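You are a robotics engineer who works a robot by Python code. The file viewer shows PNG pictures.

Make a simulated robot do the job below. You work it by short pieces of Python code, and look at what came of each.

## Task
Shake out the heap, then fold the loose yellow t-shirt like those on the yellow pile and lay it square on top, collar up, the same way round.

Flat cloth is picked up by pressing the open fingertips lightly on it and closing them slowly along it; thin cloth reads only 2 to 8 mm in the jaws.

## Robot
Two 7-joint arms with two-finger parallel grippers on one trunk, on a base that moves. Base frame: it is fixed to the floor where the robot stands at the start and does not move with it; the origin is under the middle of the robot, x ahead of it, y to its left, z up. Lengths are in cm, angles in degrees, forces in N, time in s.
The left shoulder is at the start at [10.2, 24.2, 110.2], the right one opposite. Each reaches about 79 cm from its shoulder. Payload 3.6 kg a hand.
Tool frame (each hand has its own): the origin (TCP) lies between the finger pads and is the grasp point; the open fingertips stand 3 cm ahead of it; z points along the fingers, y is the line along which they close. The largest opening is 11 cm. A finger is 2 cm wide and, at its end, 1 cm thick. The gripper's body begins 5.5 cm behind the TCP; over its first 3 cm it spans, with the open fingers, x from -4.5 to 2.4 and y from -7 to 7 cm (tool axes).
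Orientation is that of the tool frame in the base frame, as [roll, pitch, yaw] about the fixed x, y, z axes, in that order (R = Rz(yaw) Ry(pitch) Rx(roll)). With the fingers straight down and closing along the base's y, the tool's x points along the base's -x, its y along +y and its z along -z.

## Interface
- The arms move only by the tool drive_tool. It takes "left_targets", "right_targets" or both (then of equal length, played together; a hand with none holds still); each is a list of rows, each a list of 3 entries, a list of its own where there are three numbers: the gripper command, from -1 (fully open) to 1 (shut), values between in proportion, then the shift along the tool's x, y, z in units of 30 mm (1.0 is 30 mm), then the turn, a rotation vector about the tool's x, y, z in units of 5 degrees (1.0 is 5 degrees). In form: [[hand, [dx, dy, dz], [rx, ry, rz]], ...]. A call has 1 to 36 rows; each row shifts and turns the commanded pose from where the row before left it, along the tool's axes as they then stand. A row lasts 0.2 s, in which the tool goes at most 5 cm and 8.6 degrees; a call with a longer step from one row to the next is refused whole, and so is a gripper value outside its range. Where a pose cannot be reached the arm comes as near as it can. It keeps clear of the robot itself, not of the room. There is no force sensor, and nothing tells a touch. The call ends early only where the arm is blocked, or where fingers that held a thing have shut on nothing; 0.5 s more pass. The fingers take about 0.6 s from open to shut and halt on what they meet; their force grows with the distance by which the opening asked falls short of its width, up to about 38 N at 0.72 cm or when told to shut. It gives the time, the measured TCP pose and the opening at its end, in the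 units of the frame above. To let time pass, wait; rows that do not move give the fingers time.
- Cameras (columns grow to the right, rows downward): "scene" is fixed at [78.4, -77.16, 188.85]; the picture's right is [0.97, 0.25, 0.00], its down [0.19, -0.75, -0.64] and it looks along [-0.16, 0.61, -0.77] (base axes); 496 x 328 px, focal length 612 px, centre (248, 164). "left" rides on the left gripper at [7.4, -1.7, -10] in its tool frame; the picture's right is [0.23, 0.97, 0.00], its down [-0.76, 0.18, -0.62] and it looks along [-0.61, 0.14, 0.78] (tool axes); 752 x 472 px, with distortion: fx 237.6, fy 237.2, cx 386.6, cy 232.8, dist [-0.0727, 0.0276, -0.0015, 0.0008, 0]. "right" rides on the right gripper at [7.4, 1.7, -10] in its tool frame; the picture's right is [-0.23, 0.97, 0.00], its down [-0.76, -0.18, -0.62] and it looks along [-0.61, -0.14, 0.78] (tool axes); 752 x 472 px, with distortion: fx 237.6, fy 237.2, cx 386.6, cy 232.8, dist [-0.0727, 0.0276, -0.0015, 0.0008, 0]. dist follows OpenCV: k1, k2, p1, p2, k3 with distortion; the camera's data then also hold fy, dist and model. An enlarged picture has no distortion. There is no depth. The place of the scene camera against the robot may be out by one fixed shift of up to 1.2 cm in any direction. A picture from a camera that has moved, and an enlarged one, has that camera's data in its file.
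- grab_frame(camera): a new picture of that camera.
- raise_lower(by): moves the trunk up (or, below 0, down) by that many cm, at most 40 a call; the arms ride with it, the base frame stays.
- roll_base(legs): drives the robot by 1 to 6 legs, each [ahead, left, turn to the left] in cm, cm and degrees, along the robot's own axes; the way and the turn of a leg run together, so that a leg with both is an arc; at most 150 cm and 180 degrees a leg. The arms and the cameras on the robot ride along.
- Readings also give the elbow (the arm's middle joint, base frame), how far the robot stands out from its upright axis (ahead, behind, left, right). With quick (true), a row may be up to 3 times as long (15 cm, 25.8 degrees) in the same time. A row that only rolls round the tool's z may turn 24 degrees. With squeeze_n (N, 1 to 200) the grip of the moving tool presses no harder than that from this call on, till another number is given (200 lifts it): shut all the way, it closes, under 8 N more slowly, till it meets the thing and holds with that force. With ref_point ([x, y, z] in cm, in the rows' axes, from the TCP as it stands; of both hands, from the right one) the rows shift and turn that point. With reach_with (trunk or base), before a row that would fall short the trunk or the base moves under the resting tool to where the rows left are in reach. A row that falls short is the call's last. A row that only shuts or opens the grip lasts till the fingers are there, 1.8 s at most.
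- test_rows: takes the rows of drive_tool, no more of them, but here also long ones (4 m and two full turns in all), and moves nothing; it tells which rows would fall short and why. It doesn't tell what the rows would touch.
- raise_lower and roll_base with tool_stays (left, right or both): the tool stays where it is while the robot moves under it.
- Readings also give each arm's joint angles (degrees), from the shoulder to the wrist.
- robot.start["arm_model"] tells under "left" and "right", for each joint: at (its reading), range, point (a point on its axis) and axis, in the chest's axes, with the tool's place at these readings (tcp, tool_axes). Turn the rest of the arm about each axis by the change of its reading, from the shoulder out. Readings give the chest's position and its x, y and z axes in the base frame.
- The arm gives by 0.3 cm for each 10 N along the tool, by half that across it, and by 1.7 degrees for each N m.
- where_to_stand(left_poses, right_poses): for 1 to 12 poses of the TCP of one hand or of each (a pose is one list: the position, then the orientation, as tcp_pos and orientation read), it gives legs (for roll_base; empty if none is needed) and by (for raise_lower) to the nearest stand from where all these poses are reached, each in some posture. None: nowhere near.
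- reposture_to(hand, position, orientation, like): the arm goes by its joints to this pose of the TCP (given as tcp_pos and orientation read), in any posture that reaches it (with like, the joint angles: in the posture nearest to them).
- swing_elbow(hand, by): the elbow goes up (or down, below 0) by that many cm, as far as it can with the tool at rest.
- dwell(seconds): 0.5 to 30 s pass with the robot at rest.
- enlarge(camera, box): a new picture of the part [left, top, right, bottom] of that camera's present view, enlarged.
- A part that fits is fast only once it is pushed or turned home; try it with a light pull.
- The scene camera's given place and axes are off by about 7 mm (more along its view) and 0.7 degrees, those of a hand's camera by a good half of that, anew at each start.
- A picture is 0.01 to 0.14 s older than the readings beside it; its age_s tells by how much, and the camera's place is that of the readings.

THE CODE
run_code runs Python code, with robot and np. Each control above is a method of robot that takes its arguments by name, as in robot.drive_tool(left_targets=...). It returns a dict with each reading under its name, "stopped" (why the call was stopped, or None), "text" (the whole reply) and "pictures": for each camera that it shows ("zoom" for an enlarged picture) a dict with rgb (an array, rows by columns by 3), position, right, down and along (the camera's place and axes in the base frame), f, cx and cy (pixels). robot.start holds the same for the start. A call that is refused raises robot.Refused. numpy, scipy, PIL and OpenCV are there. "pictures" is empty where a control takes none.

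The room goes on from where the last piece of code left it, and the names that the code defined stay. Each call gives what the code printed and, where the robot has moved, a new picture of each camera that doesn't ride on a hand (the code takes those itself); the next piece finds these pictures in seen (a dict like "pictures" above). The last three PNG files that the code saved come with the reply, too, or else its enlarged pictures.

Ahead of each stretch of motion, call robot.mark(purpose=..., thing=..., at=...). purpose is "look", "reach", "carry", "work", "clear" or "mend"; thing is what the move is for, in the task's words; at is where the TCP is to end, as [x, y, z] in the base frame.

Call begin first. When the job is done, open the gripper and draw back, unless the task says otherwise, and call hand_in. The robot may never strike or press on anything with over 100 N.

Request:
begin()

```text
The code runs in /workdir/runs/start0.
time: 0.0
left_tcp_pos: [47.52, 7.71, 113.73]
left_orientation: [-179.5, 0.3, -179.8]
left_grip_width: 11.0
left_joint angles: [139.8, 22.3, -97.2, 90.5, 163.7, -118.6, 108.4]
left_elbow: [34.49, 33.31, 127.7]
right_tcp_pos: [33.78, -23.4, 103.12]
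right_orientation: [179.8, -0.5, 179.9]
right_grip_width: 11.0
right_joint angles: [116.1, 62.2, -74.4, 139.0, -110.7, 128.5, -145.4]
right_elbow: [26.6, -50.52, 114.7]
trunk travel left (down, up): [-21.9, 54.4]
robot x, y, heading: [-0.09, 0.08, -0.2]
stands out: [53.0, 27.0, 40.0, 57.0]
chest position: [8.32, -0.01, 110.62]
chest axes: [[0.9732, 0.0, -0.2298], [0.0, 1.0, 0.0001], [0.2298, -0.0001, 0.9732]]
at 0 s; pictures: scene
```

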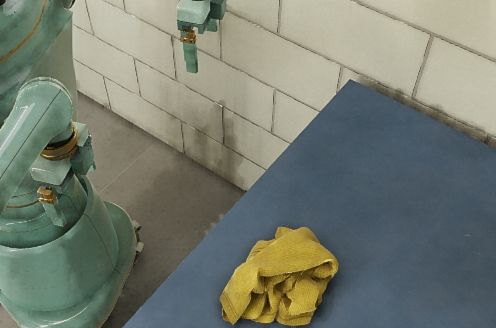

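```python
import json
from PIL import Image
print({k:v for k,v in robot.start.items() if k not in('pictures',)})
for c in ['left','right']:
    r=robot.grab_frame(camera=c)
    p=r['pictures'][c]
    print({k:v for k,v in p.items() if k!='rgb'})
    Image.fromarray(p['rgb']).save(f'{c}.png')
print({k:v for k,v in robot.start['pictures']['scene'].items() if k!='rgb'})
```

```text
{'stopped': None, 'text': 'time: 0.0\nleft_tcp_pos: [47.52, 7.71, 113.73]\nleft_orientation: [-179.5, 0.3, -179.8]\nleft_grip_width: 11.0\nleft_joint angles: [139.8, 22.3, -97.2, 90.5, 163.7, -118.6, 108.4]\nleft_elbow: [34.49, 33.31, 127.7]\nright_tcp_pos: [33.78, -23.4, 103.12]\nright_orientation: [179.8, -0.5, 179.9]\nright_grip_width: 11.0\nright_joint angles: [116.1, 62.2, -74.4, 139.0, -110.7, 128.5, -145.4]\nright_elbow: [26.6, -50.52, 114.7]\ntrunk travel left (down, up): [-21.9, 54.4]\nrobot x, y, heading: [-0.09, 0.08, -0.2]\nstands out: [53.0, 27.0, 40.0, 57.0]\nchest position: [8.32, -0.01, 110.62]\nchest axes: [[0.9732, 0.0, -0.2298], [0.0, 1.0, 0.0001], [0.2298, -0.0001, 0.9732]]', 'time': 0.0, 'left_tcp_pos': [47.52, 7.71, 113.73], 'left_orientation': [-179.5, 0.3, -179.8], 'left_grip_width': 11.0, 'left_joint angles': [139.8, 22.3, -97.2, 90.5, 163.7, -118.6, 108.4], 'left_elbow': [34.49, 33.31, 127.7], 'right_tcp_pos': [33.78, -23.4, 103.12], 'right_orientation': [179.8, -0.5, 179.9], 'right_grip_width': 11.0, 'right_joint angles': [116.1, 62.2, -74.4, 139.0, -110.7, 128.5, -145.4], 'right_elbow': [26.6, -50.52, 114.7], 'trunk travel left (down, up)': [-21.9, 54.4], 'robot x, y, heading': [-0.09, 0.08, -0.2], 'stands out': [53.0, 27.0, 40.0, 57.0], 'chest position': [8.32, -0.01, 110.62], 'chest axes': [[0.9732, 0.0, -0.2298], [0.0, 1.0, 0.0001], [0.2298, -0.0001, 0.9732]], 'arm_model':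 {'left': {'at': [139.81, 22.29, -97.2, 90.48, 163.74, -118.6, 108.39], 'range': [[-66.0, 170.0], [-23.0, 147.0], [-147.0, 147.0], [2.0, 144.0], [-164.0, 164.0], [-164.0, 164.0], [-172.0, 172.0]], 'point': [[1.93, 17.38, 0.01], [1.93, 24.18, 0.01], [7.52, 27.73, 6.63], [21.54, 33.34, 22.68], [26.36, 25.94, 26.6], [32.89, 7.9, 30.53], [34.19, 7.85, 25.19]], 'axis': [[0.0, -1.0, 0.0001], [-0.7642, 0.0001, 0.6449], [-0.5967, -0.3793, -0.7071], [0.7276, 0.1159, -0.6762], [-0.3335, 0.9211, -0.2009], [-0.917, 0.2742, 0.2898], [-0.2358, 0.0085, 0.9718]], 'slides': [False, False, False, False, False, False, False], 'tcp': [37.37, 7.73, 12.07], 'tool_axes': [[-0.9718, -0.0039, -0.2358], [-0.0018, 1.0, -0.0092], [0.2358, -0.0085, -0.9718]]}, 'right': {'at': [116.11, 62.21, -74.43, 139.01, -110.73, 128.47, -145.36], 'range': [[-66.0, 170.0], [-23.0, 147.0], [-147.0, 147.0], [2.0, 144.0], [-164.0, 164.0], [-164.0, 164.0], [-172.0, 172.0]], 'point': [[1.93, -17.36, 0.02], [1.93, -24.16, 0.02], [5.85, -32.44, 1.94], [16.88, -50.45, 8.23], [20.1, -42.28, 12.27], [22.22, -23.44, 17.15], [23.43, -23.42, 11.79]], 'axis': [[0.0, -1.0, 0.0001], [0.4406, -0.0001, -0.8977], [0.4186, -0.8846, 0.2055], [-0.6376, -0.1251, 0.7601], [0.1082, 0.9624, 0.2491], [-0.3681, 0.715, -0.5944], [0.2214, 0.0028, -0.9752]], 'slides': [False, False, False, False, False, False, False], 'tcp': [26.42, -23.38, -1.38], 'tool_axes': [[-0.9752, 0.0023, -0.2214], [0.0016, 1.0, 0.0032], [0.2214, 0.0028, -0.9752]]}}}
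{'position': array([ 40.01,   6.02, 123.75]), 'right': array([-0.2321,  0.9726, -0.0096]), 'down': array([0.7576, 0.1869, 0.6254]), 'along': array([ 0.6101,  0.1379, -0.7802]), 'f': 237.6, 'cx': 386.6, 'cy': 232.8, 'fy': 237.2, 'dist': array([-0.0727,  0.0276, -0.0015,  0.0008,  0.    ]), 'model': 'radial', 'age_s': 0.049}
{'position': array([ 26.53, -21.59, 113.33]), 'right': array([2.284e-01, 9.735e-01, 1.000e-04]), 'down': array([ 0.7676, -0.1802,  0.615 ]), 'along': array([ 0.5989, -0.1403, -0.7885]), 'f': 237.6, 'cx': 386.6, 'cy': 232.8, 'fy': 237.2, 'dist': array([-0.0727,  0.0276, -0.0015,  0.0008,  0.    ]), 'model': 'radial', 'age_s': 0.022}
{'position': array([ 78.4 , -77.16, 188.85]), 'right': array([0.9678, 0.2518, 0.    ]), 'down': array([ 0.1944, -0.7475, -0.6352]), 'along': array([-0.1599,  0.6147, -0.7724]), 'f': 612.1, 'cx': 248.0, 'cy': 164.0, 'age_s': 0.038}
at 0 s; pictures: left.png, right.png
```

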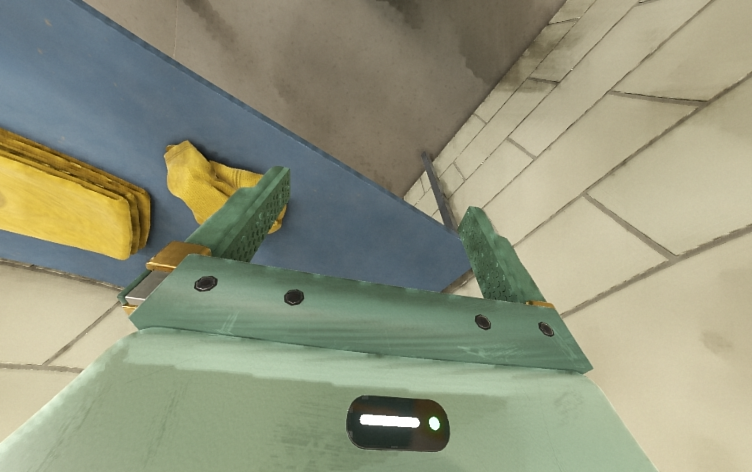

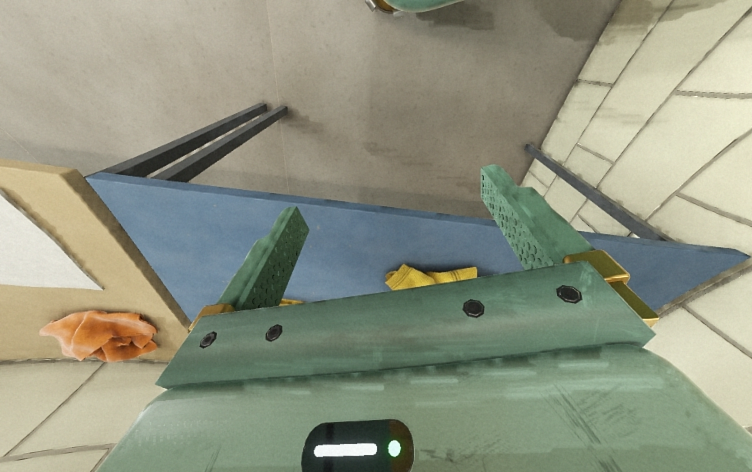

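```python
import cv2
from scipy.spatial.transform import Rotation as Rot
def save(p,name):
    Image.fromarray(p['rgb']).save(name)
def zoom(cam,box,name):
    r=robot.enlarge(camera=cam,box=box)
    p=r['pictures']['zoom']; save(p,name); print(name,p['rgb'].shape,{k:v for k,v in p.items() if k!='rgb'})
    return p
def grab(cam,name=None):
    r=robot.grab_frame(camera=cam); p=r['pictures'][cam]
    if name: save(p,name)
    return p
def ray(p,u,v):
    if 'dist' in p and p['dist'] is not None:
        K=np.array([[p['f'],0,p['cx']],[0,p.get('fy',p['f']),p['cy']],[0,0,1]])
        xy=cv2.undistortPointsIter(np.array([[[u,v]]],float),K,np.array(p['dist'],float),None,None,(3,100,1e-9))[0,0]
    else:
        xy=[(u-p['cx'])/p['f'],(v-p['cy'])/p.get('fy',p['f'])]
    d=np.array(p['along'])+xy[0]*np.array(p['right'])+xy[1]*np.array(p['down'])
    return np.array(p['position'],float),d/np.linalg.norm(d)
def onz(p,u,v,z):
    o,d=ray(p,u,v); return o+d*(z-o[2])/d[2]
def proj(p,X):
    X=np.atleast_2d(np.array(X,float))-np.array(p['position'])
    c=np.stack([X@np.array(p['right']),X@np.array(p['down']),X@np.array(p['along'])],1)
    x=c[:,0]/c[:,2];y=c[:,1]/c[:,2]
    if 'dist' in p and p['dist'] is not None:
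        k1,k2,p1,p2,k3=p['dist'];r2=x*x+y*y;f=1+k1*r2+k2*r2*r2+k3*r2**3
        x,y=x*f+2*p1*x*y+p2*(r2+2*x*x),y*f+p1*(r2+2*y*y)+2*p2*x*y
    return np.stack([p['cx']+p['f']*x,p['cy']+p.get('fy',p['f'])*y],1)
def tri(*obs):
    A=np.zeros((3,3));b=np.zeros(3);L=[]
    for p,u,v in obs:
        o,d=ray(p,u,v);M=np.eye(3)-np.outer(d,d);A+=M;b+=M@o;L.append((o,M))
    X=np.linalg.solve(A,b)
    return X.round(2),[round(float(np.linalg.norm(M@(X-o))),2) for o,M in L]
L0=grab('left');R0=grab('right');S0=grab('scene')
zl=zoom('left',[0,100,300,290],'zl.png')
zs=zoom('scene',[200,210,360,328],'zs.png')
print(tri((S0,351,80),(R0,750,256)))
print(tri((S0,351,80),(R0,750,256),(L0,470,240)))
```

```text
zl.png (472, 752, 3) {'position': array([ 40.01,   6.02, 123.75]), 'right': array([-0.2321,  0.9726, -0.0096]), 'down': array([0.7576, 0.1869, 0.6254]), 'along': array([ 0.6101,  0.1379, -0.7802]), 'f': 560.7, 'cx': 935.7, 'cy': 328.2, 'age_s': 0.049}
zs.png (328, 496, 3) {'position': array([ 78.4 , -77.16, 188.85]), 'right': array([0.9678, 0.2518, 0.    ]), 'down': array([ 0.1944, -0.7475, -0.6352]), 'along': array([-0.1599,  0.6147, -0.7724]), 'f': 1701.3, 'cx': 159.1, 'cy': -127.9, 'age_s': 0.038}
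(array([74.93, 42.58, 79.72]), [0.88, 0.88])
(array([73.14, 37.5 , 81.16]), [3.55, 1.11, 3.73])
at 0 s; pictures: zl.png, zs.png
```

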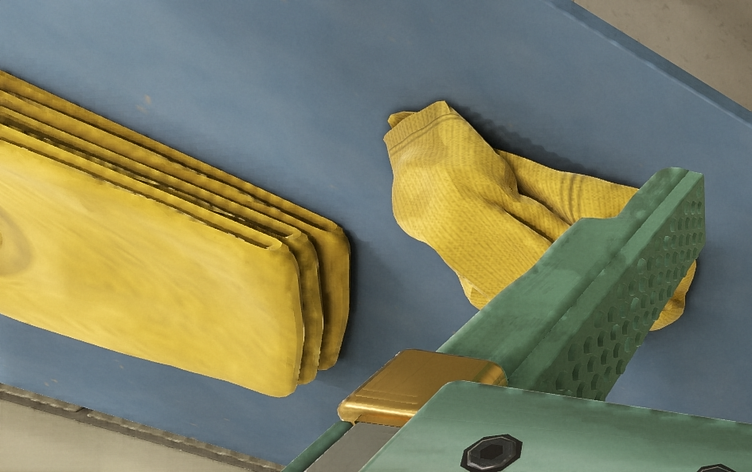

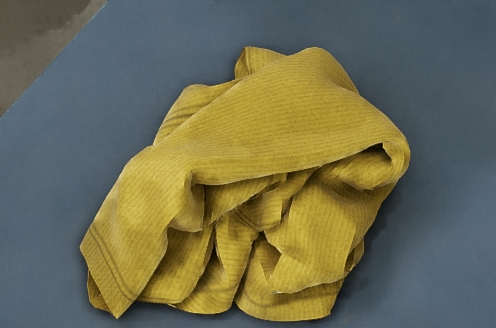

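```python
def plane(p,a,b):
    o,d1=ray(p,*a);_,d2=ray(p,*b);n=np.cross(d1,d2);n/=np.linalg.norm(n);return n,n@o
for z in [72,74,76,78,80,82]:
    print(z,'S',onz(S0,351,80,z).round(1),onz(S0,124,327,z).round(1),onz(S0,495,146,z).round(1),'R',onz(R0,88,177,z).round(1),onz(R0,750,256,z).round(1),onz(R0,400,217,z).round(1),'L',onz(L0,80,5,z).round(1),onz(L0,400,200,z).round(1))
im=Image.fromarray(R0['rgb']).resize((1504,944),Image.LANCZOS);im.save('a.png')
im=Image.fromarray(L0['rgb']).resize((1504,944),Image.LANCZOS);im.save('b.png')
im=Image.fromarray(S0['rgb']).resize((1488,984),Image.LANCZOS);im.save('c.png')
```

```text
72 S [74.4 52.4 72. ] [ 40.6 -31.9  72. ] [113.3  37.3  72. ] R [ 31.5 -82.2  72. ] [85.3 55.2 72. ] [ 54.5 -25.2  72. ] L [ 47.  -43.2  72. ] [69.4 16.  72. ]
74 S [74.4 50.2 74. ] [ 41.3 -32.7  74. ] [112.7  35.3  74. ] R [ 31.2 -79.3  74. ] [82.5 51.5 74. ] [ 53.1 -25.1  74. ] L [ 46.7 -41.3  74. ] [68.2 15.6 74. ]
76 S [74.5 47.9 76. ] [ 41.9 -33.5  76. ] [112.1  33.4  76. ] R [ 31.  -76.4  76. ] [79.6 47.8 76. ] [ 51.8 -24.9  76. ] L [ 46.5 -39.4  76. ] [67.1 15.2 76. ]
78 S [74.6 45.7 78. ] [ 42.6 -34.2  78. ] [111.5  31.4  78. ] R [ 30.7 -73.4  78. ] [76.8 44.1 78. ] [ 50.4 -24.7  78. ] L [ 46.2 -37.5  78. ] [66.  14.8 78. ]
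80 S [74.6 43.5 80. ] [ 43.2 -35.   80. ] [110.9  29.5  80. ] R [ 30.5 -70.5  80. ] [73.9 40.4 80. ] [ 49.1 -24.5  80. ] L [ 45.9 -35.6  80. ] [64.8 14.4 80. ]
82 S [74.7 41.3 82. ] [ 43.9 -35.8  82. ] [110.3  27.5  82. ] R [ 30.3 -67.6  82. ] [71.1 36.6 82. ] [ 47.7 -24.4  82. ] L [ 45.6 -33.7  82. ] [63.7 14.1 82. ]
at 0 s; pictures: a.png, b.png, c.png
```

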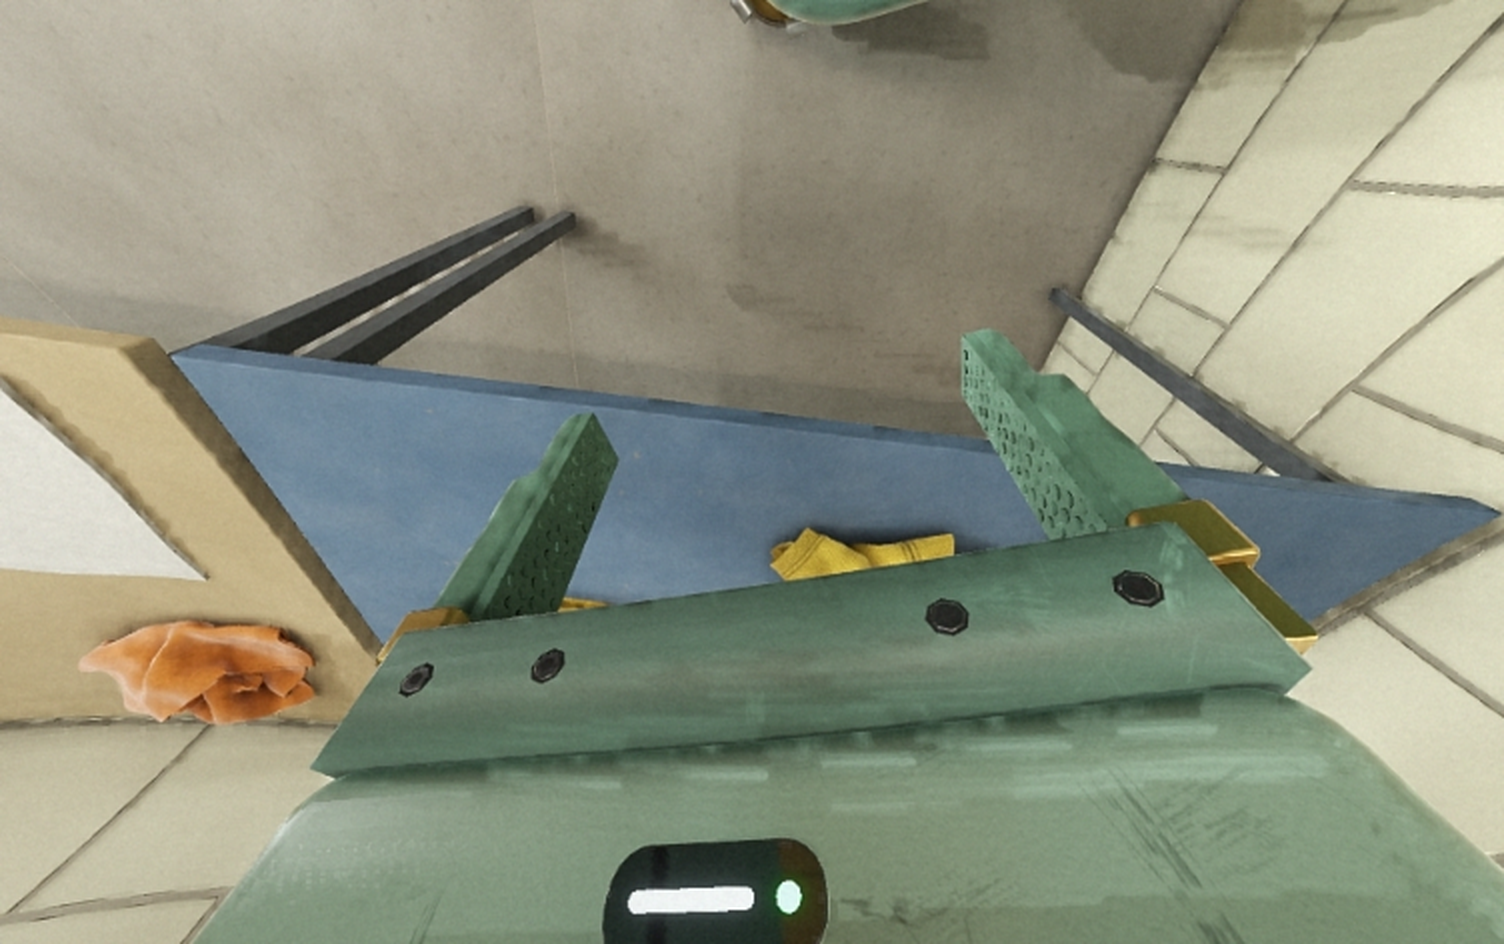

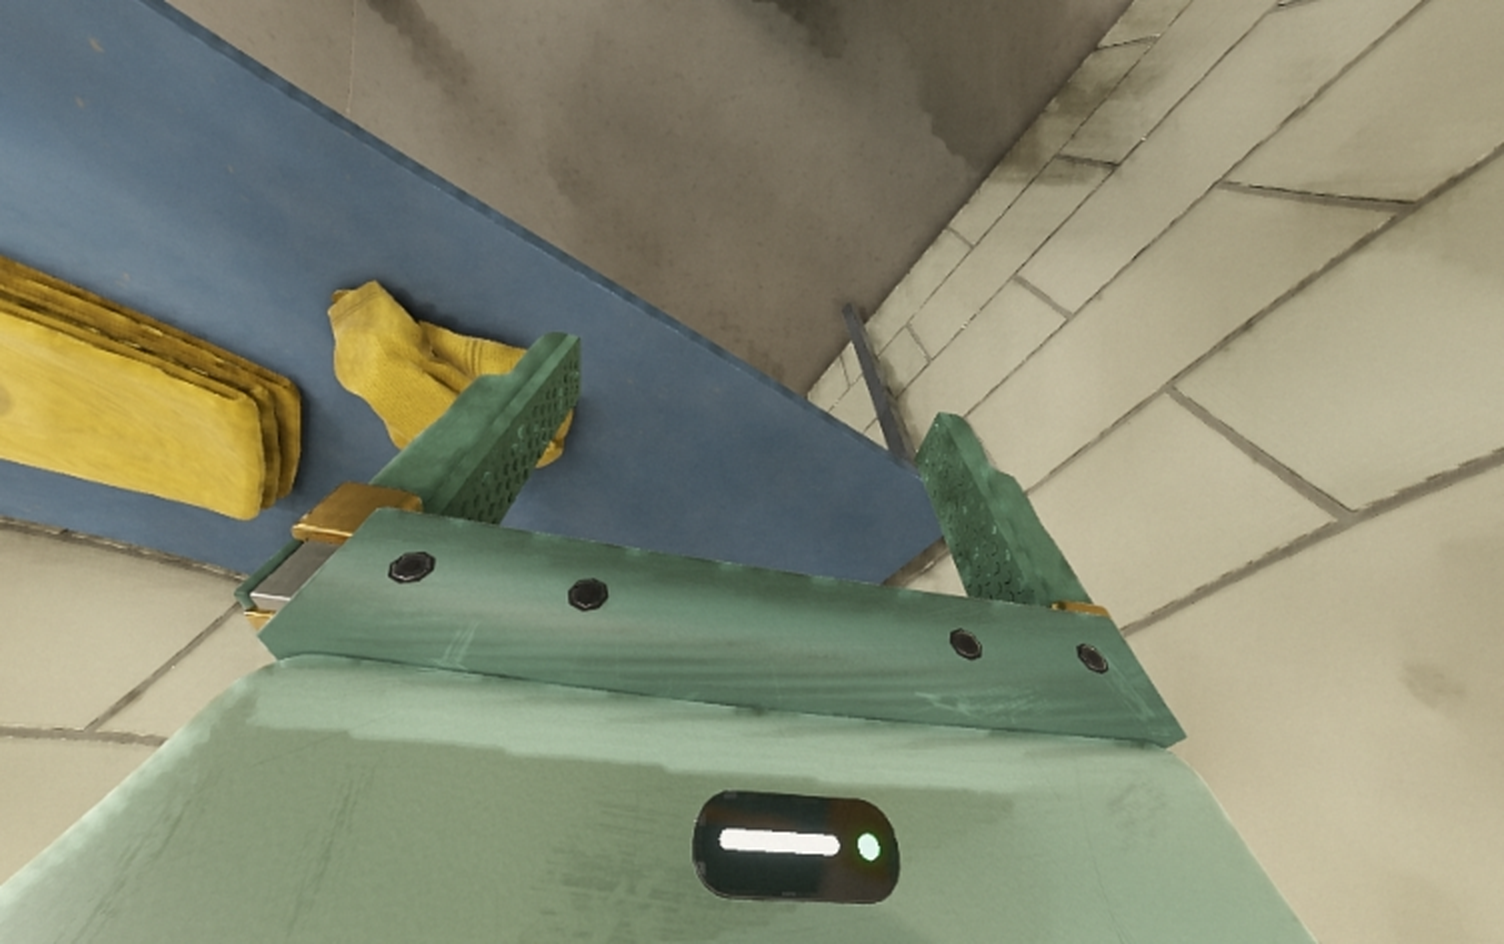

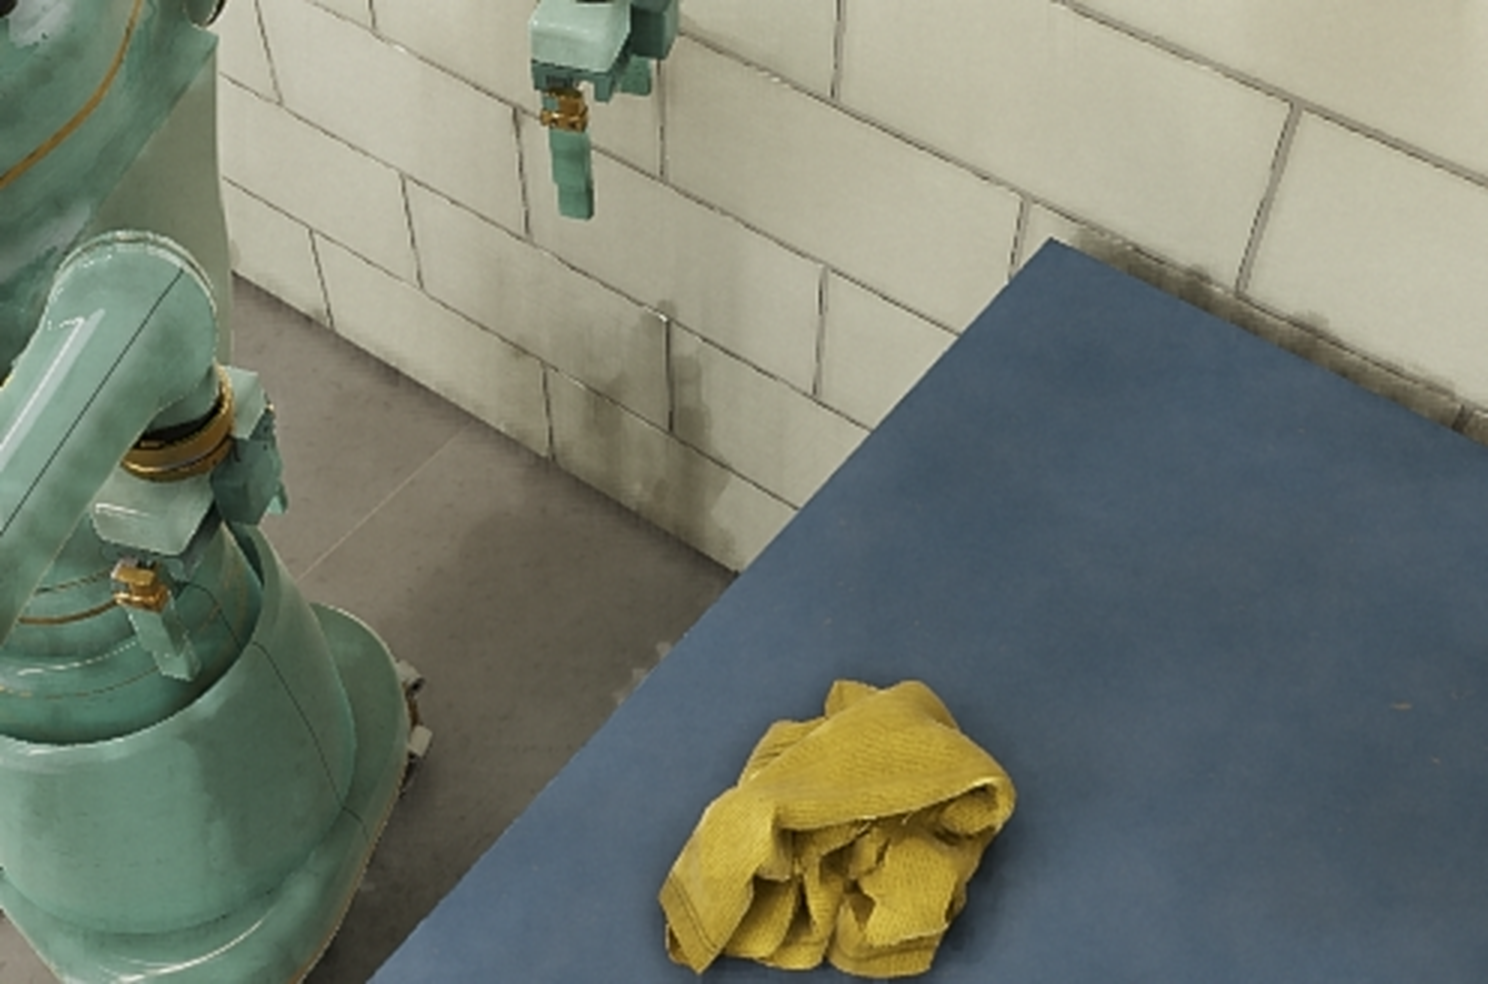

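```python
from PIL import ImageDraw
TH=np.radians(-21.0)
U=np.array([np.cos(TH),np.sin(TH),0]);V=np.array([-np.sin(TH),np.cos(TH),0]);Z=np.array([0,0,1.])
def W(u,v,z): return u*U+v*V+z*Z
def T(X): X=np.array(X,float); return np.array([X@U,X@V,X[2]])
def ortho(p,z,ur=(40,140),vr=(-80,80),s=6,grid=10):
    # image: up = +u, left = +v
    us=ur[1]-(np.arange(int((ur[1]-ur[0])*s))+.5)/s; vs=vr[1]-(np.arange(int((vr[1]-vr[0])*s))+.5)/s
    uu,vv=np.meshgrid(us,vs,indexing='ij')
    X=uu.reshape(-1,1)*U+vv.reshape(-1,1)*V+z*Z
    px=proj(p,X); D=X-np.array(p['position']); dep=D@np.array(p['along'])
    bad=(dep<=0)|(dep/np.linalg.norm(D,axis=1)<0.4)
    px[bad]=-100
    m=px.reshape(len(us),len(vs),2).astype(np.float32)
    out=cv2.remap(p['rgb'],m[...,0],m[...,1],cv2.INTER_CUBIC)
    im=Image.fromarray(out)
    if grid:
        d=ImageDraw.Draw(im,'RGBA')
        for u in np.arange(np.ceil(ur[0]/grid)*grid,ur[1],grid):
            y=(ur[1]-u)*s; d.line([(0,y),(im.width,y)],fill=(255,255,255,70)); d.text((2,y),f'{u:.0f}',fill=(255,80,80,255))
        for v in np.arange(np.ceil(vr[0]/grid)*grid,vr[1],grid):
            x=(vr[1]-v)*s; d.line([(x,0),(x,im.height)],fill=(255,255,255,70)); d.text((x+2,2),f'{v:.0f}',fill=(255,80,80,255))
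    return im
ortho(S0,78.5).save('a.png');ortho(L0,78.5).save('b.png');ortho(R0,78.5).save('c.png')
```

```text
at 0 s; pictures: a.png, b.png, c.png
```

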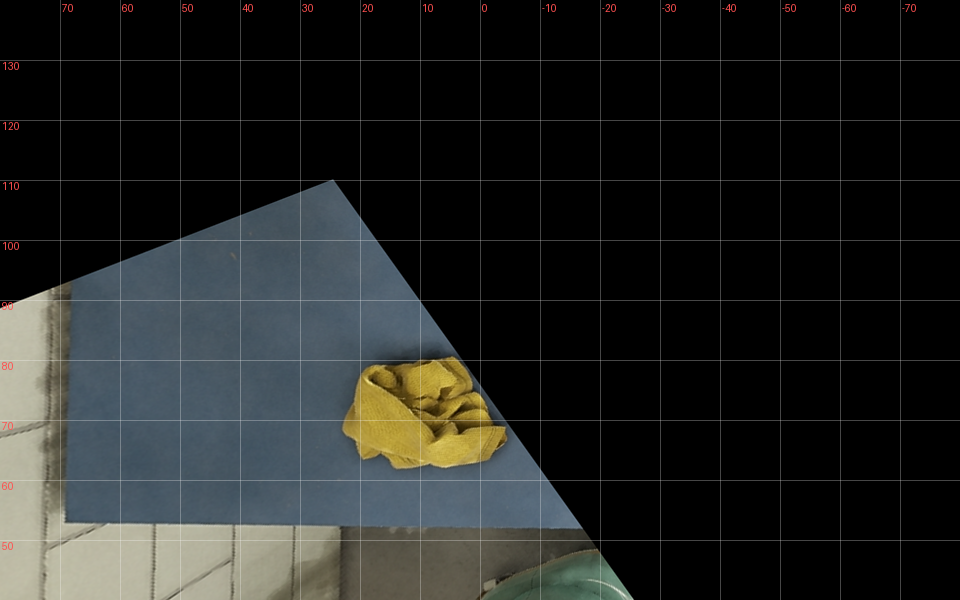

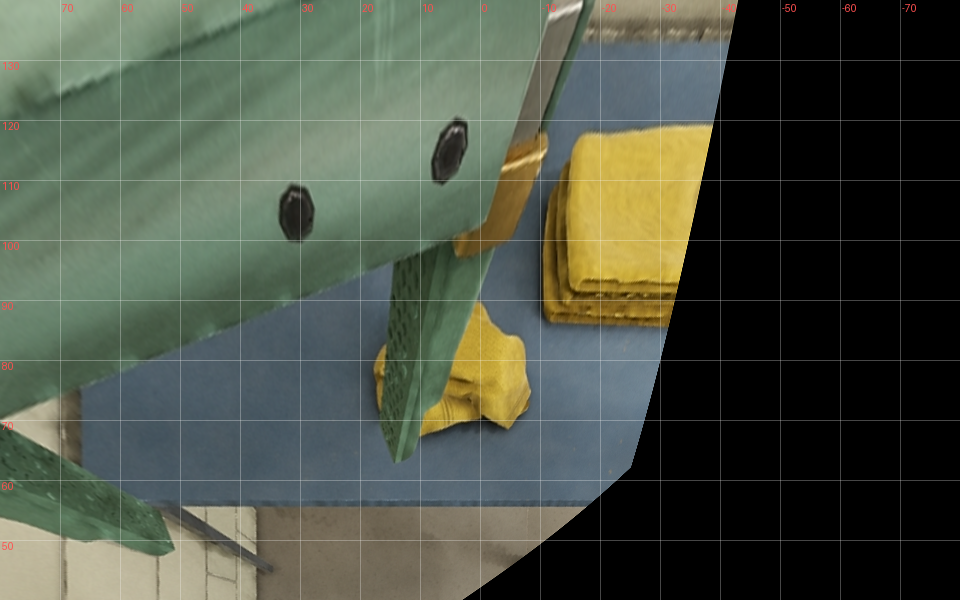

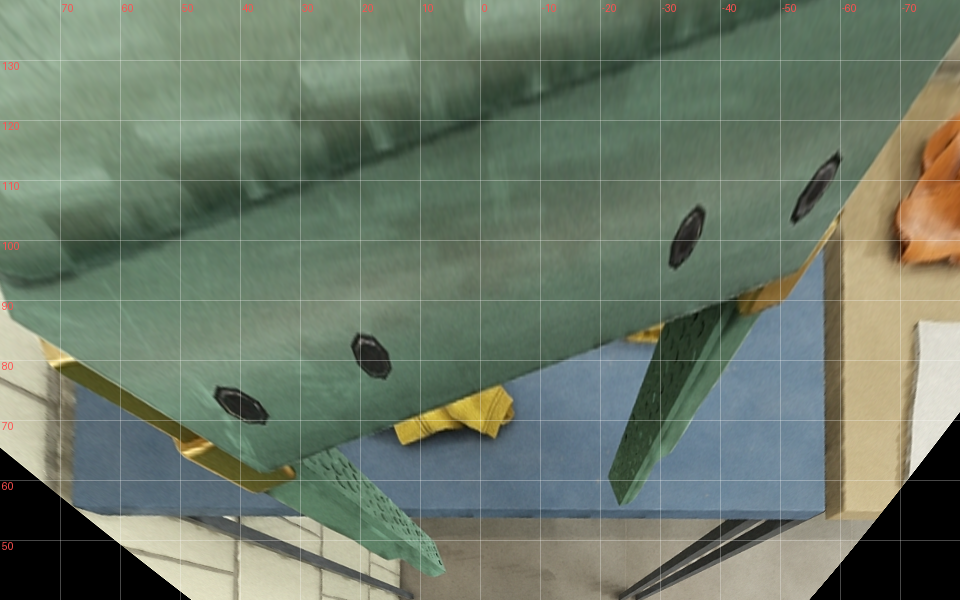

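```python
from scipy.spatial.transform import Slerp
R_DOWN=np.array([[-1,0,0],[0,1,0],[0,0,-1.]])
def ori(yaw=0,pitch=0,roll=0):
    # table frame: yaw about z (left +), pitch: fingers lean forward(+u) , roll: fingers lean to the left(+v); yaw applied first (about fingers)
    return (Rot.from_euler('z',TH)*Rot.from_euler('x',roll,degrees=True)*Rot.from_euler('y',-pitch,degrees=True)*Rot.from_euler('z',yaw,degrees=True)).as_matrix()@R_DOWN
def eul(R): return Rot.from_matrix(R).as_euler('xyz',degrees=True)
def pose6(p,R): return [float(x) for x in list(p)+list(eul(R))]
print(ori(0,30)[:,2],ori(0,0,30)[:,2])
for nm,lp,rp in [
 ('heap',[pose6(W(72,18,83),ori())],[pose6(W(72,0,83),ori())]),
 ('pile',[pose6(W(95,-12,90),ori())],[pose6(W(95,-40,90),ori())]),
 ('far100',[pose6(W(100,30,83),ori())],[pose6(W(100,0,83),ori())]),
 ('far110',[pose6(W(110,30,83),ori())],[pose6(W(110,0,83),ori())]),
 ('far115',[pose6(W(115,30,83),ori(0,30))],[pose6(W(115,0,83),ori(0,30))]),
 ('near+far',[pose6(W(110,30,83),ori(0,20)),pose6(W(60,30,83),ori(0,0))],[pose6(W(110,0,83),ori(0,20)),pose6(W(60,0,83),ori(0,0))]),
 ]:
    r=robot.where_to_stand(left_poses=lp,right_poses=rp); print(nm,r['text'])
```

```text
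[ 0.46679021 -0.17918397 -0.8660254 ] [ 0.17918397  0.46679021 -0.8660254 ]
heap legs: [[15.0, -15.0, 0.0]]
by: -10.0
pile legs: [[37.5, -30.0, 0.0], [0.0, 0.0, -30.0]]
by: 10.0
far100 legs: [[45.0, -15.0, 0.0], [0.0, 0.0, -15.0]]
by: 10.0
far110 legs: None
by: None
far115 legs: None
by: None
near+far legs: None
by: None
at 0 s; pictures: scene
```

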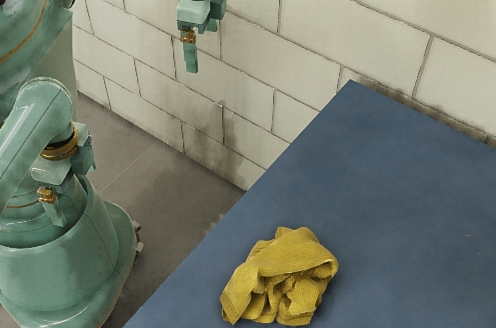

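```python
state={}
def upd(r):
    for k,v in r.items():
        if k not in('pictures','text'): state[k]=v
    return r
upd(robot.start)
def cur(h):
    return np.array(state[h+'_tcp_pos'],float),Rot.from_euler('xyz',state[h+'_orientation'],degrees=True).as_matrix()
def row(p0,R0,p1,R1,g):
    return [float(g),[float(x) for x in R0.T@(p1-p0)/3.0],[float(x) for x in np.degrees(Rot.from_matrix(R0.T@R1).as_rotvec())/5.0]]
def testpose(h,p,R):
    p0,R0_=cur(h)
    r=robot.test_rows(**{h+'_targets':[row(p0,R0_,np.array(p,float),R,-1)]})
    return r
def Rb(pitch): return Rot.from_euler('y',-pitch,degrees=True).as_matrix()@R_DOWN
for pitch in (0,30,50):
  for x in (55,65,72,80,88):
    r=testpose('left',[x,15,83],Rb(pitch)); print(pitch,x,r['text'][:400])
print(r.keys())
```

```text
0 55 every row is in reach
0 65 every row is in reach
0 72 left hand would fall short: row 1 (row 1: the arm is stretched; short by 3.9 cm and 0.0 degrees; the last pose is in reach with the trunk moved by -5.0 cm; with reach_with the robot looks for a place from which the rows are in reach)
0 80 left hand would fall short: row 1 (row 1: the arm is stretched; short by 14.7 cm and 0.0 degrees; no clear posture reaches the last pose from here; it does with the base 10.0 cm ahead and 0.0 to the left and the trunk moved by -15.0; with reach_with the robot looks for a place from which the rows are in reach)
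0 88 left hand would fall short: row 1 (row 1: the arm is stretched; short by 24.1 cm and 0.0 degrees; no clear posture reaches the last pose from here; it does with the base 20.0 cm ahead and 0.0 to the left and the trunk moved by -15.0; with reach_with the robot looks for a place from which the rows are in reach)
30 55 every row is in reach
30 65 every row is in reach
30 72 every row is in reach
30 80 left hand would fall short: row 1 (row 1: the arm is stretched; short by 2.4 cm and 1.0 degrees; the last pose is in reach with the trunk moved by -15.0 cm; with reach_with the robot looks for a place from which the rows are in reach)
30 88 left hand would fall short: row 1 (row 1: the arm is stretched; short by 14.4 cm and 8.0 degrees; no clear posture reaches the last pose from here; it does with the base 10.0 cm ahead and 0.0 to the left and the trunk moved by -15.0; with reach_with the robot looks for a place from which the rows are in reach)
50 55 every row is in reach
50 65 every row is in reach
50 72 every row is in reach
50 80 every row is in reach
50 88 left hand would fall short: row 1 (row 1: the arm is stretched; short by 7.6 cm and 8.0 degrees; the last pose is in reach with the trunk moved by -20.0 cm; with reach_with the robot looks for a place from which the rows are in reach)
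dict_keys(['stopped', 'text', 'left hand would fall short', 'pictures'])
at 0 s; pictures: scene
```

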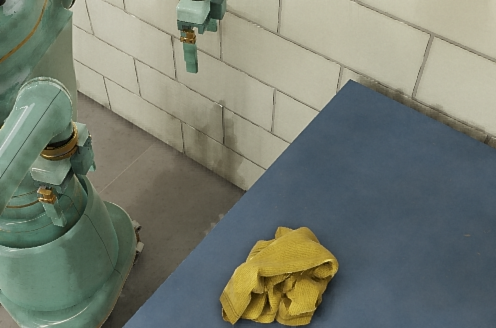

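```python
z1=zoom('scene',[0,0,250,328],'z1.png')
im=Image.fromarray(S0['rgb']).resize((1488,984),Image.LANCZOS);d=ImageDraw.Draw(im)
a=np.linspace(0,2*np.pi,90)
for z,r,c in [(5,30,'red'),(20,25,'orange'),(55,18,'yellow'),(80,15,'blue'),(80,22,'cyan')]:
    px=proj(S0,np.stack([r*np.cos(a),r*np.sin(a),z+0*a],1))*3
    d.line([tuple(q) for q in px],fill=c,width=2)
for x in (10,15,20,25):
    px=proj(S0,[[x,0,z] for z in range(40,130,10)])*3
    for q,z in zip(px,range(40,130,10)):
        d.ellipse([q[0]-3,q[1]-3,q[0]+3,q[1]+3],fill='white'); d.text(tuple(q+3),f'{x},{z}',fill='white')
im.crop((0,0,700,984)).save('a.png')
```

```text
z1.png (328, 496, 3) {'position': array([ 78.4 , -77.16, 188.85]), 'right': array([0.9678, 0.2518, 0.    ]), 'down': array([ 0.1944, -0.7475, -0.6352]), 'along': array([-0.1599,  0.6147, -0.7724]), 'f': 612.1, 'cx': 248.0, 'cy': 164.0, 'age_s': 0.038}
at 0 s; pictures: z1.png, a.png
```

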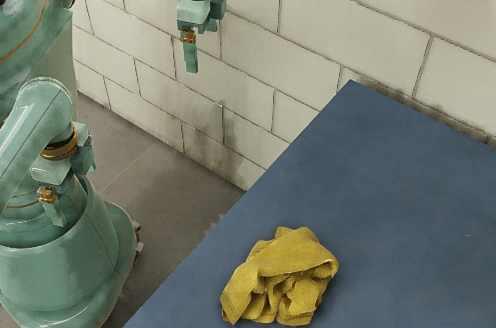

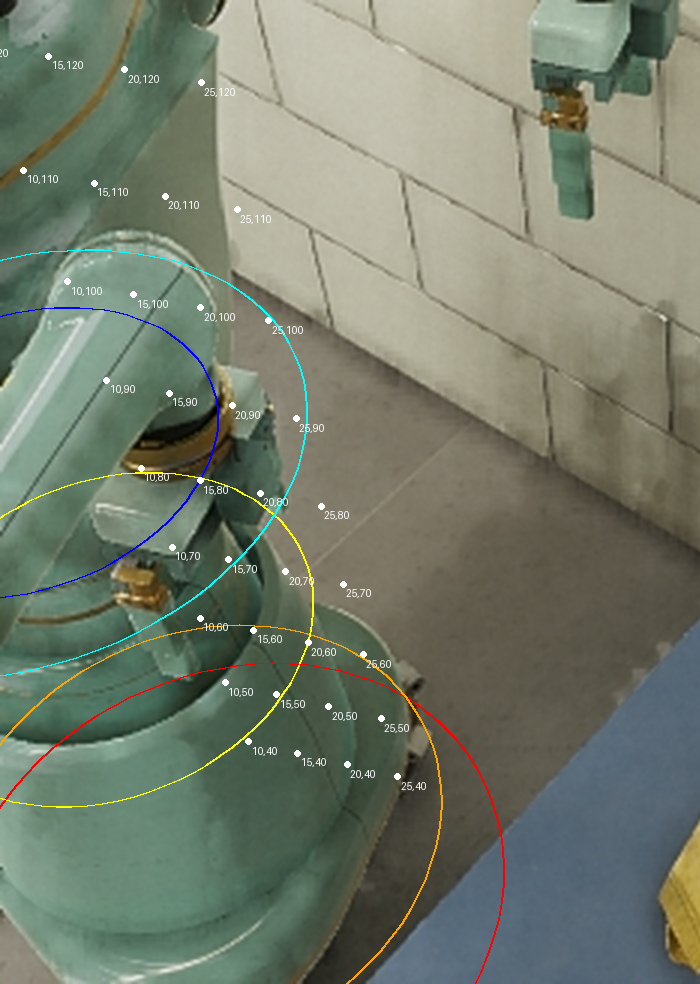

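```python
grip={'left':-1.0,'right':-1.0}
def show(r=None):
    s=state
    for h in('left','right'):
        p,R=cur(h); print(h,'T',T(p).round(1),'fing',T(R[:,2]).round(2),'y',T(R[:,1]).round(2),'w',s[h+'_grip_width'],'elb',T(s[h+'_elbow']).round(0),'q',s[h+'_joint angles'])
    b=s['robot x, y, heading'];print('t',s['time'],'base',T([b[0],b[1],0]).round(1)[:2],round(b[2]-np.degrees(TH),1),'out',s['stands out'],'chest',T(s['chest position']).round(1),s['trunk travel left (down, up)'],'stopped',s['stopped'])
def base_leg(u,v,hd=0):
    b=state['robot x, y, heading'];h0=np.radians(b[2]);th=TH+np.radians(hd)-h0
    D=W(u,v,0)[:2]-np.array(b[:2]);D=np.array([[np.cos(h0),np.sin(h0)],[-np.sin(h0),np.cos(h0)]])@D
    if abs(th)>1e-4:
        M=np.array([[np.sin(th),-(1-np.cos(th))],[1-np.cos(th),np.sin(th)]])/th;D=np.linalg.solve(M,D)
    return [float(D[0]),float(D[1]),float(np.degrees(th))]
def G(w): return float(np.clip(1-2*w/11.0,-1,1))
from scipy.interpolate import PchipInterpolator
def plan(wps,speed=3.5,rspeed=7.0,n=None,ease=True):
    """wps: dict hand-> list of (pos_table or None, R or None, grip or None); same count for both. returns dict hand-> list of (p,R,g)"""
    P={};Rs={};Gs={}
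    for h,l in wps.items():
        p,R=cur(h);g=grip[h];P[h]=[p];Rs[h]=[R];Gs[h]=[g]
        for w in l:
            w=list(w)+[None]*(3-len(w))
            if w[0] is not None:p=W(*w[0])
            if w[1] is not None:R=w[1]
            if w[2] is not None:g=w[2]
            P[h].append(p);Rs[h].append(R);Gs[h].append(g)
    m=len(next(iter(P.values())));dur=[]
    for i in range(m-1):
        dur.append(max(0.3,max(max(np.linalg.norm(P[h][i+1]-P[h][i])/speed,np.degrees(Rot.from_matrix(Rs[h][i].T@Rs[h][i+1]).magnitude())/rspeed) for h in P)))
    t=np.r_[0,np.cumsum(dur)];N=n or int(np.ceil(t[-1]))+(2 if ease else 0)
    while True:
        wgt=np.ones(N)
        if ease and N>=4: wgt[0]=wgt[-1]=0.35;wgt[1]=wgt[-2]=0.7 if N>4 else 1
        s=np.clip(np.cumsum(wgt)/wgt.sum()*t[-1],0,t[-1]);out={};ok=True
        for h in P:
            pp=PchipInterpolator(t,np.array(P[h]))(s) if m>2 else P[h][0]+np.outer(s/t[-1],P[h][1]-P[h][0])
            rr=Slerp(t,Rot.from_matrix(np.array(Rs[h])))(s).as_matrix();gg=np.interp(s,t,Gs[h])
            out[h]=list(zip(pp,rr,gg))
            for r_ in torows(h,out[h]):
                if np.linalg.norm(r_[1])*3>4.9 or np.linalg.norm(r_[2])*5>8.5: ok=False
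        if ok: return out
        N+=1
def torows(h,seq,start=None):
    p0,R0_=start or cur(h);rows=[]
    for p,R,g in seq:
        rows.append(row(p0,R0_,p,R,g));p0,R0_=p,R
    return rows
def test(pl):
    rows={h+'_targets':torows(h,s) for h,s in pl.items()}
    n=len(next(iter(rows.values())))
    if n>36:
        idx=np.unique(np.linspace(0,n-1,36).round().astype(int));rows={h+'_targets':torows(h,[s[i] for i in idx]) for h,s in pl.items()}
    r=robot.test_rows(**rows);return r['text']
def run(pl,check=True,**kw):
    if check:
        t=test(pl)
        if 'every row is in reach' not in t: print('NOT RUN:',t);return None
    rows={h+'_targets':torows(h,s) for h,s in pl.items()};n=len(next(iter(rows.values())))
    for i in range(0,n,36):
        r=upd(robot.drive_tool(**{k:v[i:i+36] for k,v in rows.items()},**kw))
        for h,s in pl.items(): grip[h]=float(s[min(i+35,n-1)][2])
        if r['stopped']: print('STOPPED',r['text']);break
    return r
def move(left=None,right=None,speed=3.5,rspeed=7.0,check=True,n=None,**kw):
    w={}
    if left is not None:w['left']=left
    if right is not None:w['right']=right
    return run(plan(w,speed,rspeed,n),check,**kw)
def mark(purpose,thing,t): robot.mark(purpose=purpose,thing=thing,at=[float(x) for x in W(*t)])
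mark('look','yellow pile',(80,-20,116))
r=upd(robot.roll_base(legs=[base_leg(22,10)]));print(r['text']);show()
```

```text
time: 4.0
left_tcp_pos: [71.72, -8.14, 113.71]
left_orientation: [-179.5, 0.3, 159.5]
left_grip_width: 11.0
left_joint angles: [139.8, 22.3, -97.2, 90.4, 163.8, -118.6, 108.4]
left_elbow: [68.57, 20.39, 127.69]
right_tcp_pos: [47.86, -32.41, 103.13]
right_orientation: [179.8, -0.6, 159.1]
right_grip_width: 11.0
right_joint angles: [116.1, 62.2, -74.4, 139.0, -110.7, 128.5, -145.4]
right_elbow: [31.59, -55.2, 114.67]
trunk travel left (down, up): [-21.9, 54.4]
robot x, y, heading: [24.49, 1.23, -21.0]
stands out: [53.0, 32.0, 40.0, 57.0]
chest position: [32.32, -1.52, 110.59]
chest axes: [[0.9102, -0.3444, -0.23], [0.3539, 0.9353, 0.0001], [0.2151, -0.0815, 0.9732]]
left T [ 69.9  18.1 113.7] fing [ 0.01 -0.01 -1.  ] y [-0.01  1.   -0.01] w 11.0 elb [ 57.  44. 128.] q [139.8, 22.3, -97.2, 90.4, 163.8, -118.6, 108.4]
right T [ 56.3 -13.1 103.1] fing [-0.01  0.   -1.  ] y [-0.  1.  0.] w 11.0 elb [ 49. -40. 115.] q [116.1, 62.2, -74.4, 139.0, -110.7, 128.5, -145.4]
t 4.0 base [22.4  9.9] 0.0 out [53.0, 32.0, 40.0, 57.0] chest [ 30.7  10.2 110.6] [-21.9, 54.4] stopped None
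at 4 s; pictures: scene
```

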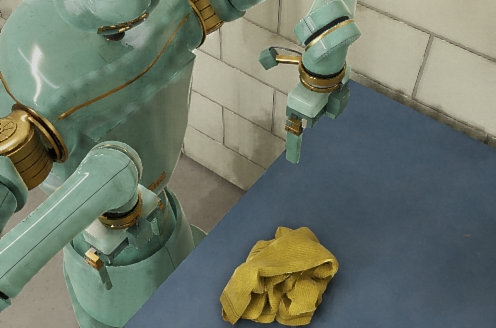

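```python
R1=grab('right');L1=grab('left','l.png')
mark('look','yellow pile',(80,-20,112))
move(right=[((80,-20,112),ori(0,15))],speed=4.5);show()
R2=grab('right','r.png')
```

```text
NOT RUN: right hand would fall short: row 8 (row 8: joint 7 at its end (1 is at the shoulder); short by 1.2 cm and 1.0 degrees; another posture of the arm reaches the last pose; with reach_with the robot looks for a place from which the rows are in reach)
left T [ 69.9  18.1 113.7] fing [ 0.01 -0.01 -1.  ] y [-0.01  1.   -0.01] w 11.0 elb [ 57.  44. 128.] q [139.8, 22.3, -97.2, 90.4, 163.8, -118.6, 108.4]
right T [ 56.3 -13.1 103.1] fing [-0.01  0.   -1.  ] y [-0.  1.  0.] w 11.0 elb [ 49. -40. 115.] q [116.1, 62.2, -74.4, 139.0, -110.7, 128.5, -145.4]
t 4.0 base [22.4  9.9] 0.0 out [53.0, 32.0, 40.0, 57.0] chest [ 30.7  10.2 110.6] [-21.9, 54.4] stopped None
at 4 s; pictures: scene, l.png, r.png
```

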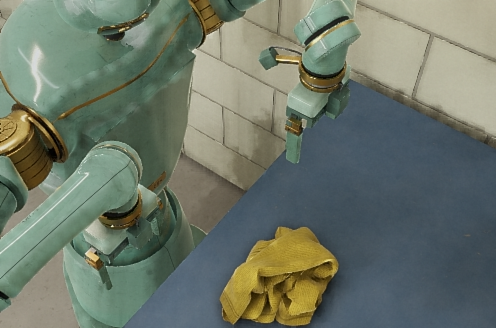

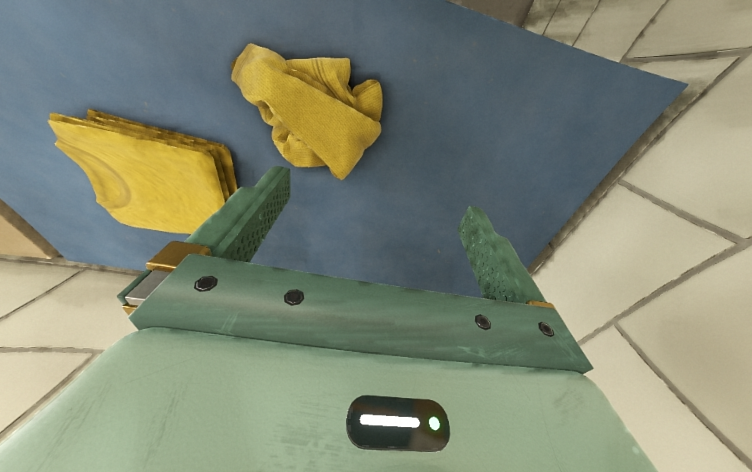

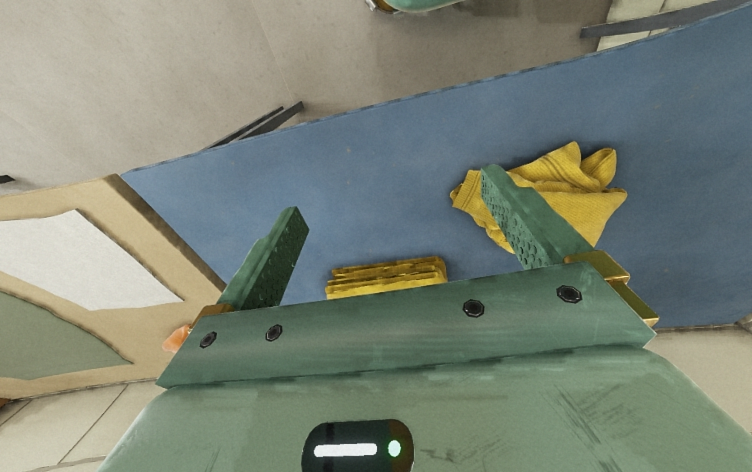

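```python
ZP=zoom('left',[35,90,265,245],'a.png')
ZH=zoom('left',[205,35,425,190],'b.png')
ZPR=zoom('right',[310,230,460,320],'c.png')
```

```text
a.png (472, 752, 3) {'position': array([ 64.11,  -7.13, 123.74]), 'right': array([ 0.1272,  0.9918, -0.0096]), 'down': array([ 0.7751, -0.0933,  0.625 ]), 'along': array([ 0.619 , -0.087 , -0.7806]), 'f': 688.0, 'cx': 1077.4, 'cy': 432.7, 'age_s': 0.03}
b.png (472, 752, 3) {'position': array([ 64.11,  -7.13, 123.74]), 'right': array([ 0.1272,  0.9918, -0.0096]), 'down': array([ 0.7751, -0.0933,  0.625 ]), 'along': array([ 0.619 , -0.087 , -0.7806]), 'f': 682.2, 'cx': 592.6, 'cy': 595.0, 'age_s': 0.03}
c.png (472, 752, 3) {'position': array([ 41.69, -28.15, 113.32]), 'right': array([5.581e-01, 8.298e-01, 1.000e-04]), 'down': array([ 0.6545, -0.4403,  0.6147]), 'along': array([ 0.51  , -0.343 , -0.7888]), 'f': 1171.1, 'cx': 384.4, 'cy': 23.0, 'age_s': 0.037}
at 4 s; pictures: a.png, b.png, c.png
```

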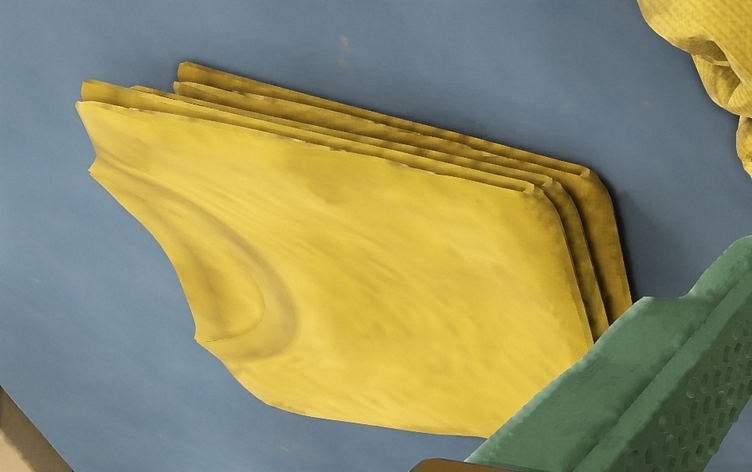

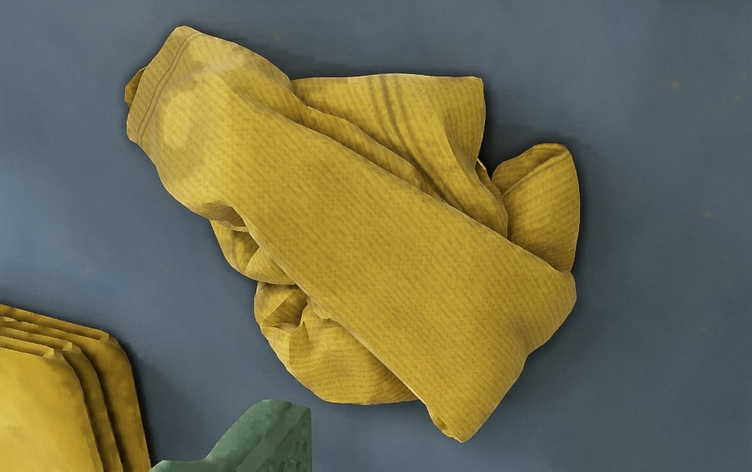

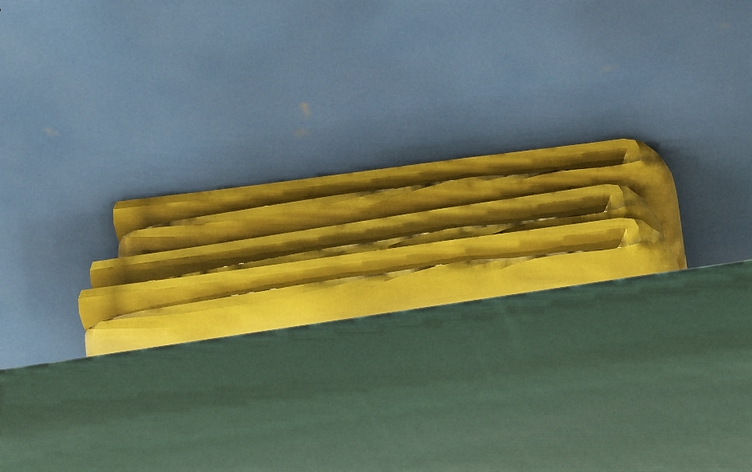

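```python
def triT(*o):
    X,e=tri(*o);return T(X).round(2),e
print('speck',triT((ZP,344,42),(ZPR,304,108)),triT((ZP,348,63),(ZPR,301,133)))
print('top near right',triT((ZP,78,103),(ZPR,86,330)))
print('top near fold',triT((ZP,533,188),(ZPR,625,240)),triT((ZP,533,188),(ZPR,625,240),(zl,283,243)))
print('bottom near right',triT((ZP,182,63),(ZPR,114,202)))
print('bottom near fold',triT((ZP,586,166),(ZPR,630,139)))
print('speck L0/L1',triT((ZP,344,42),(zl,143,99)),triT((ZPR,304,108),(zl,143,99)))
ortho(ZP,86,ur=(75,115),vr=(-50,0),s=18,grid=5).save('a.png')
ortho(ZH,84,ur=(55,90),vr=(-15,30),s=20,grid=5).save('b.png')
ortho(L1,80,ur=(45,135),vr=(-70,75),s=7,grid=10).save('c.png')
```

```text
speck (array([ 78.35, -21.53,  80.3 ]), [0.84, 0.84]) (array([ 79.64, -21.99,  80.12]), [0.74, 0.74])
top near right (array([ 82.78, -31.13,  85.7 ]), [0.78, 0.78])
top near fold (array([ 82.46, -10.28,  85.13]), [0.42, 0.42]) (array([ 82.49, -10.14,  85.42]), [0.29, 0.61, 0.42])
bottom near right (array([ 81.64, -30.6 ,  80.42]), [0.95, 0.95])
bottom near fold (array([82.13, -9.48, 80.89]), [0.77, 0.77])
speck L0/L1 (array([ 78.43, -20.96,  81.95]), [0.01, 0.01]) (array([ 76.96, -20.42,  82.15]), [0.91, 0.91])
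at 4 s; pictures: a.png, b.png, c.png
```

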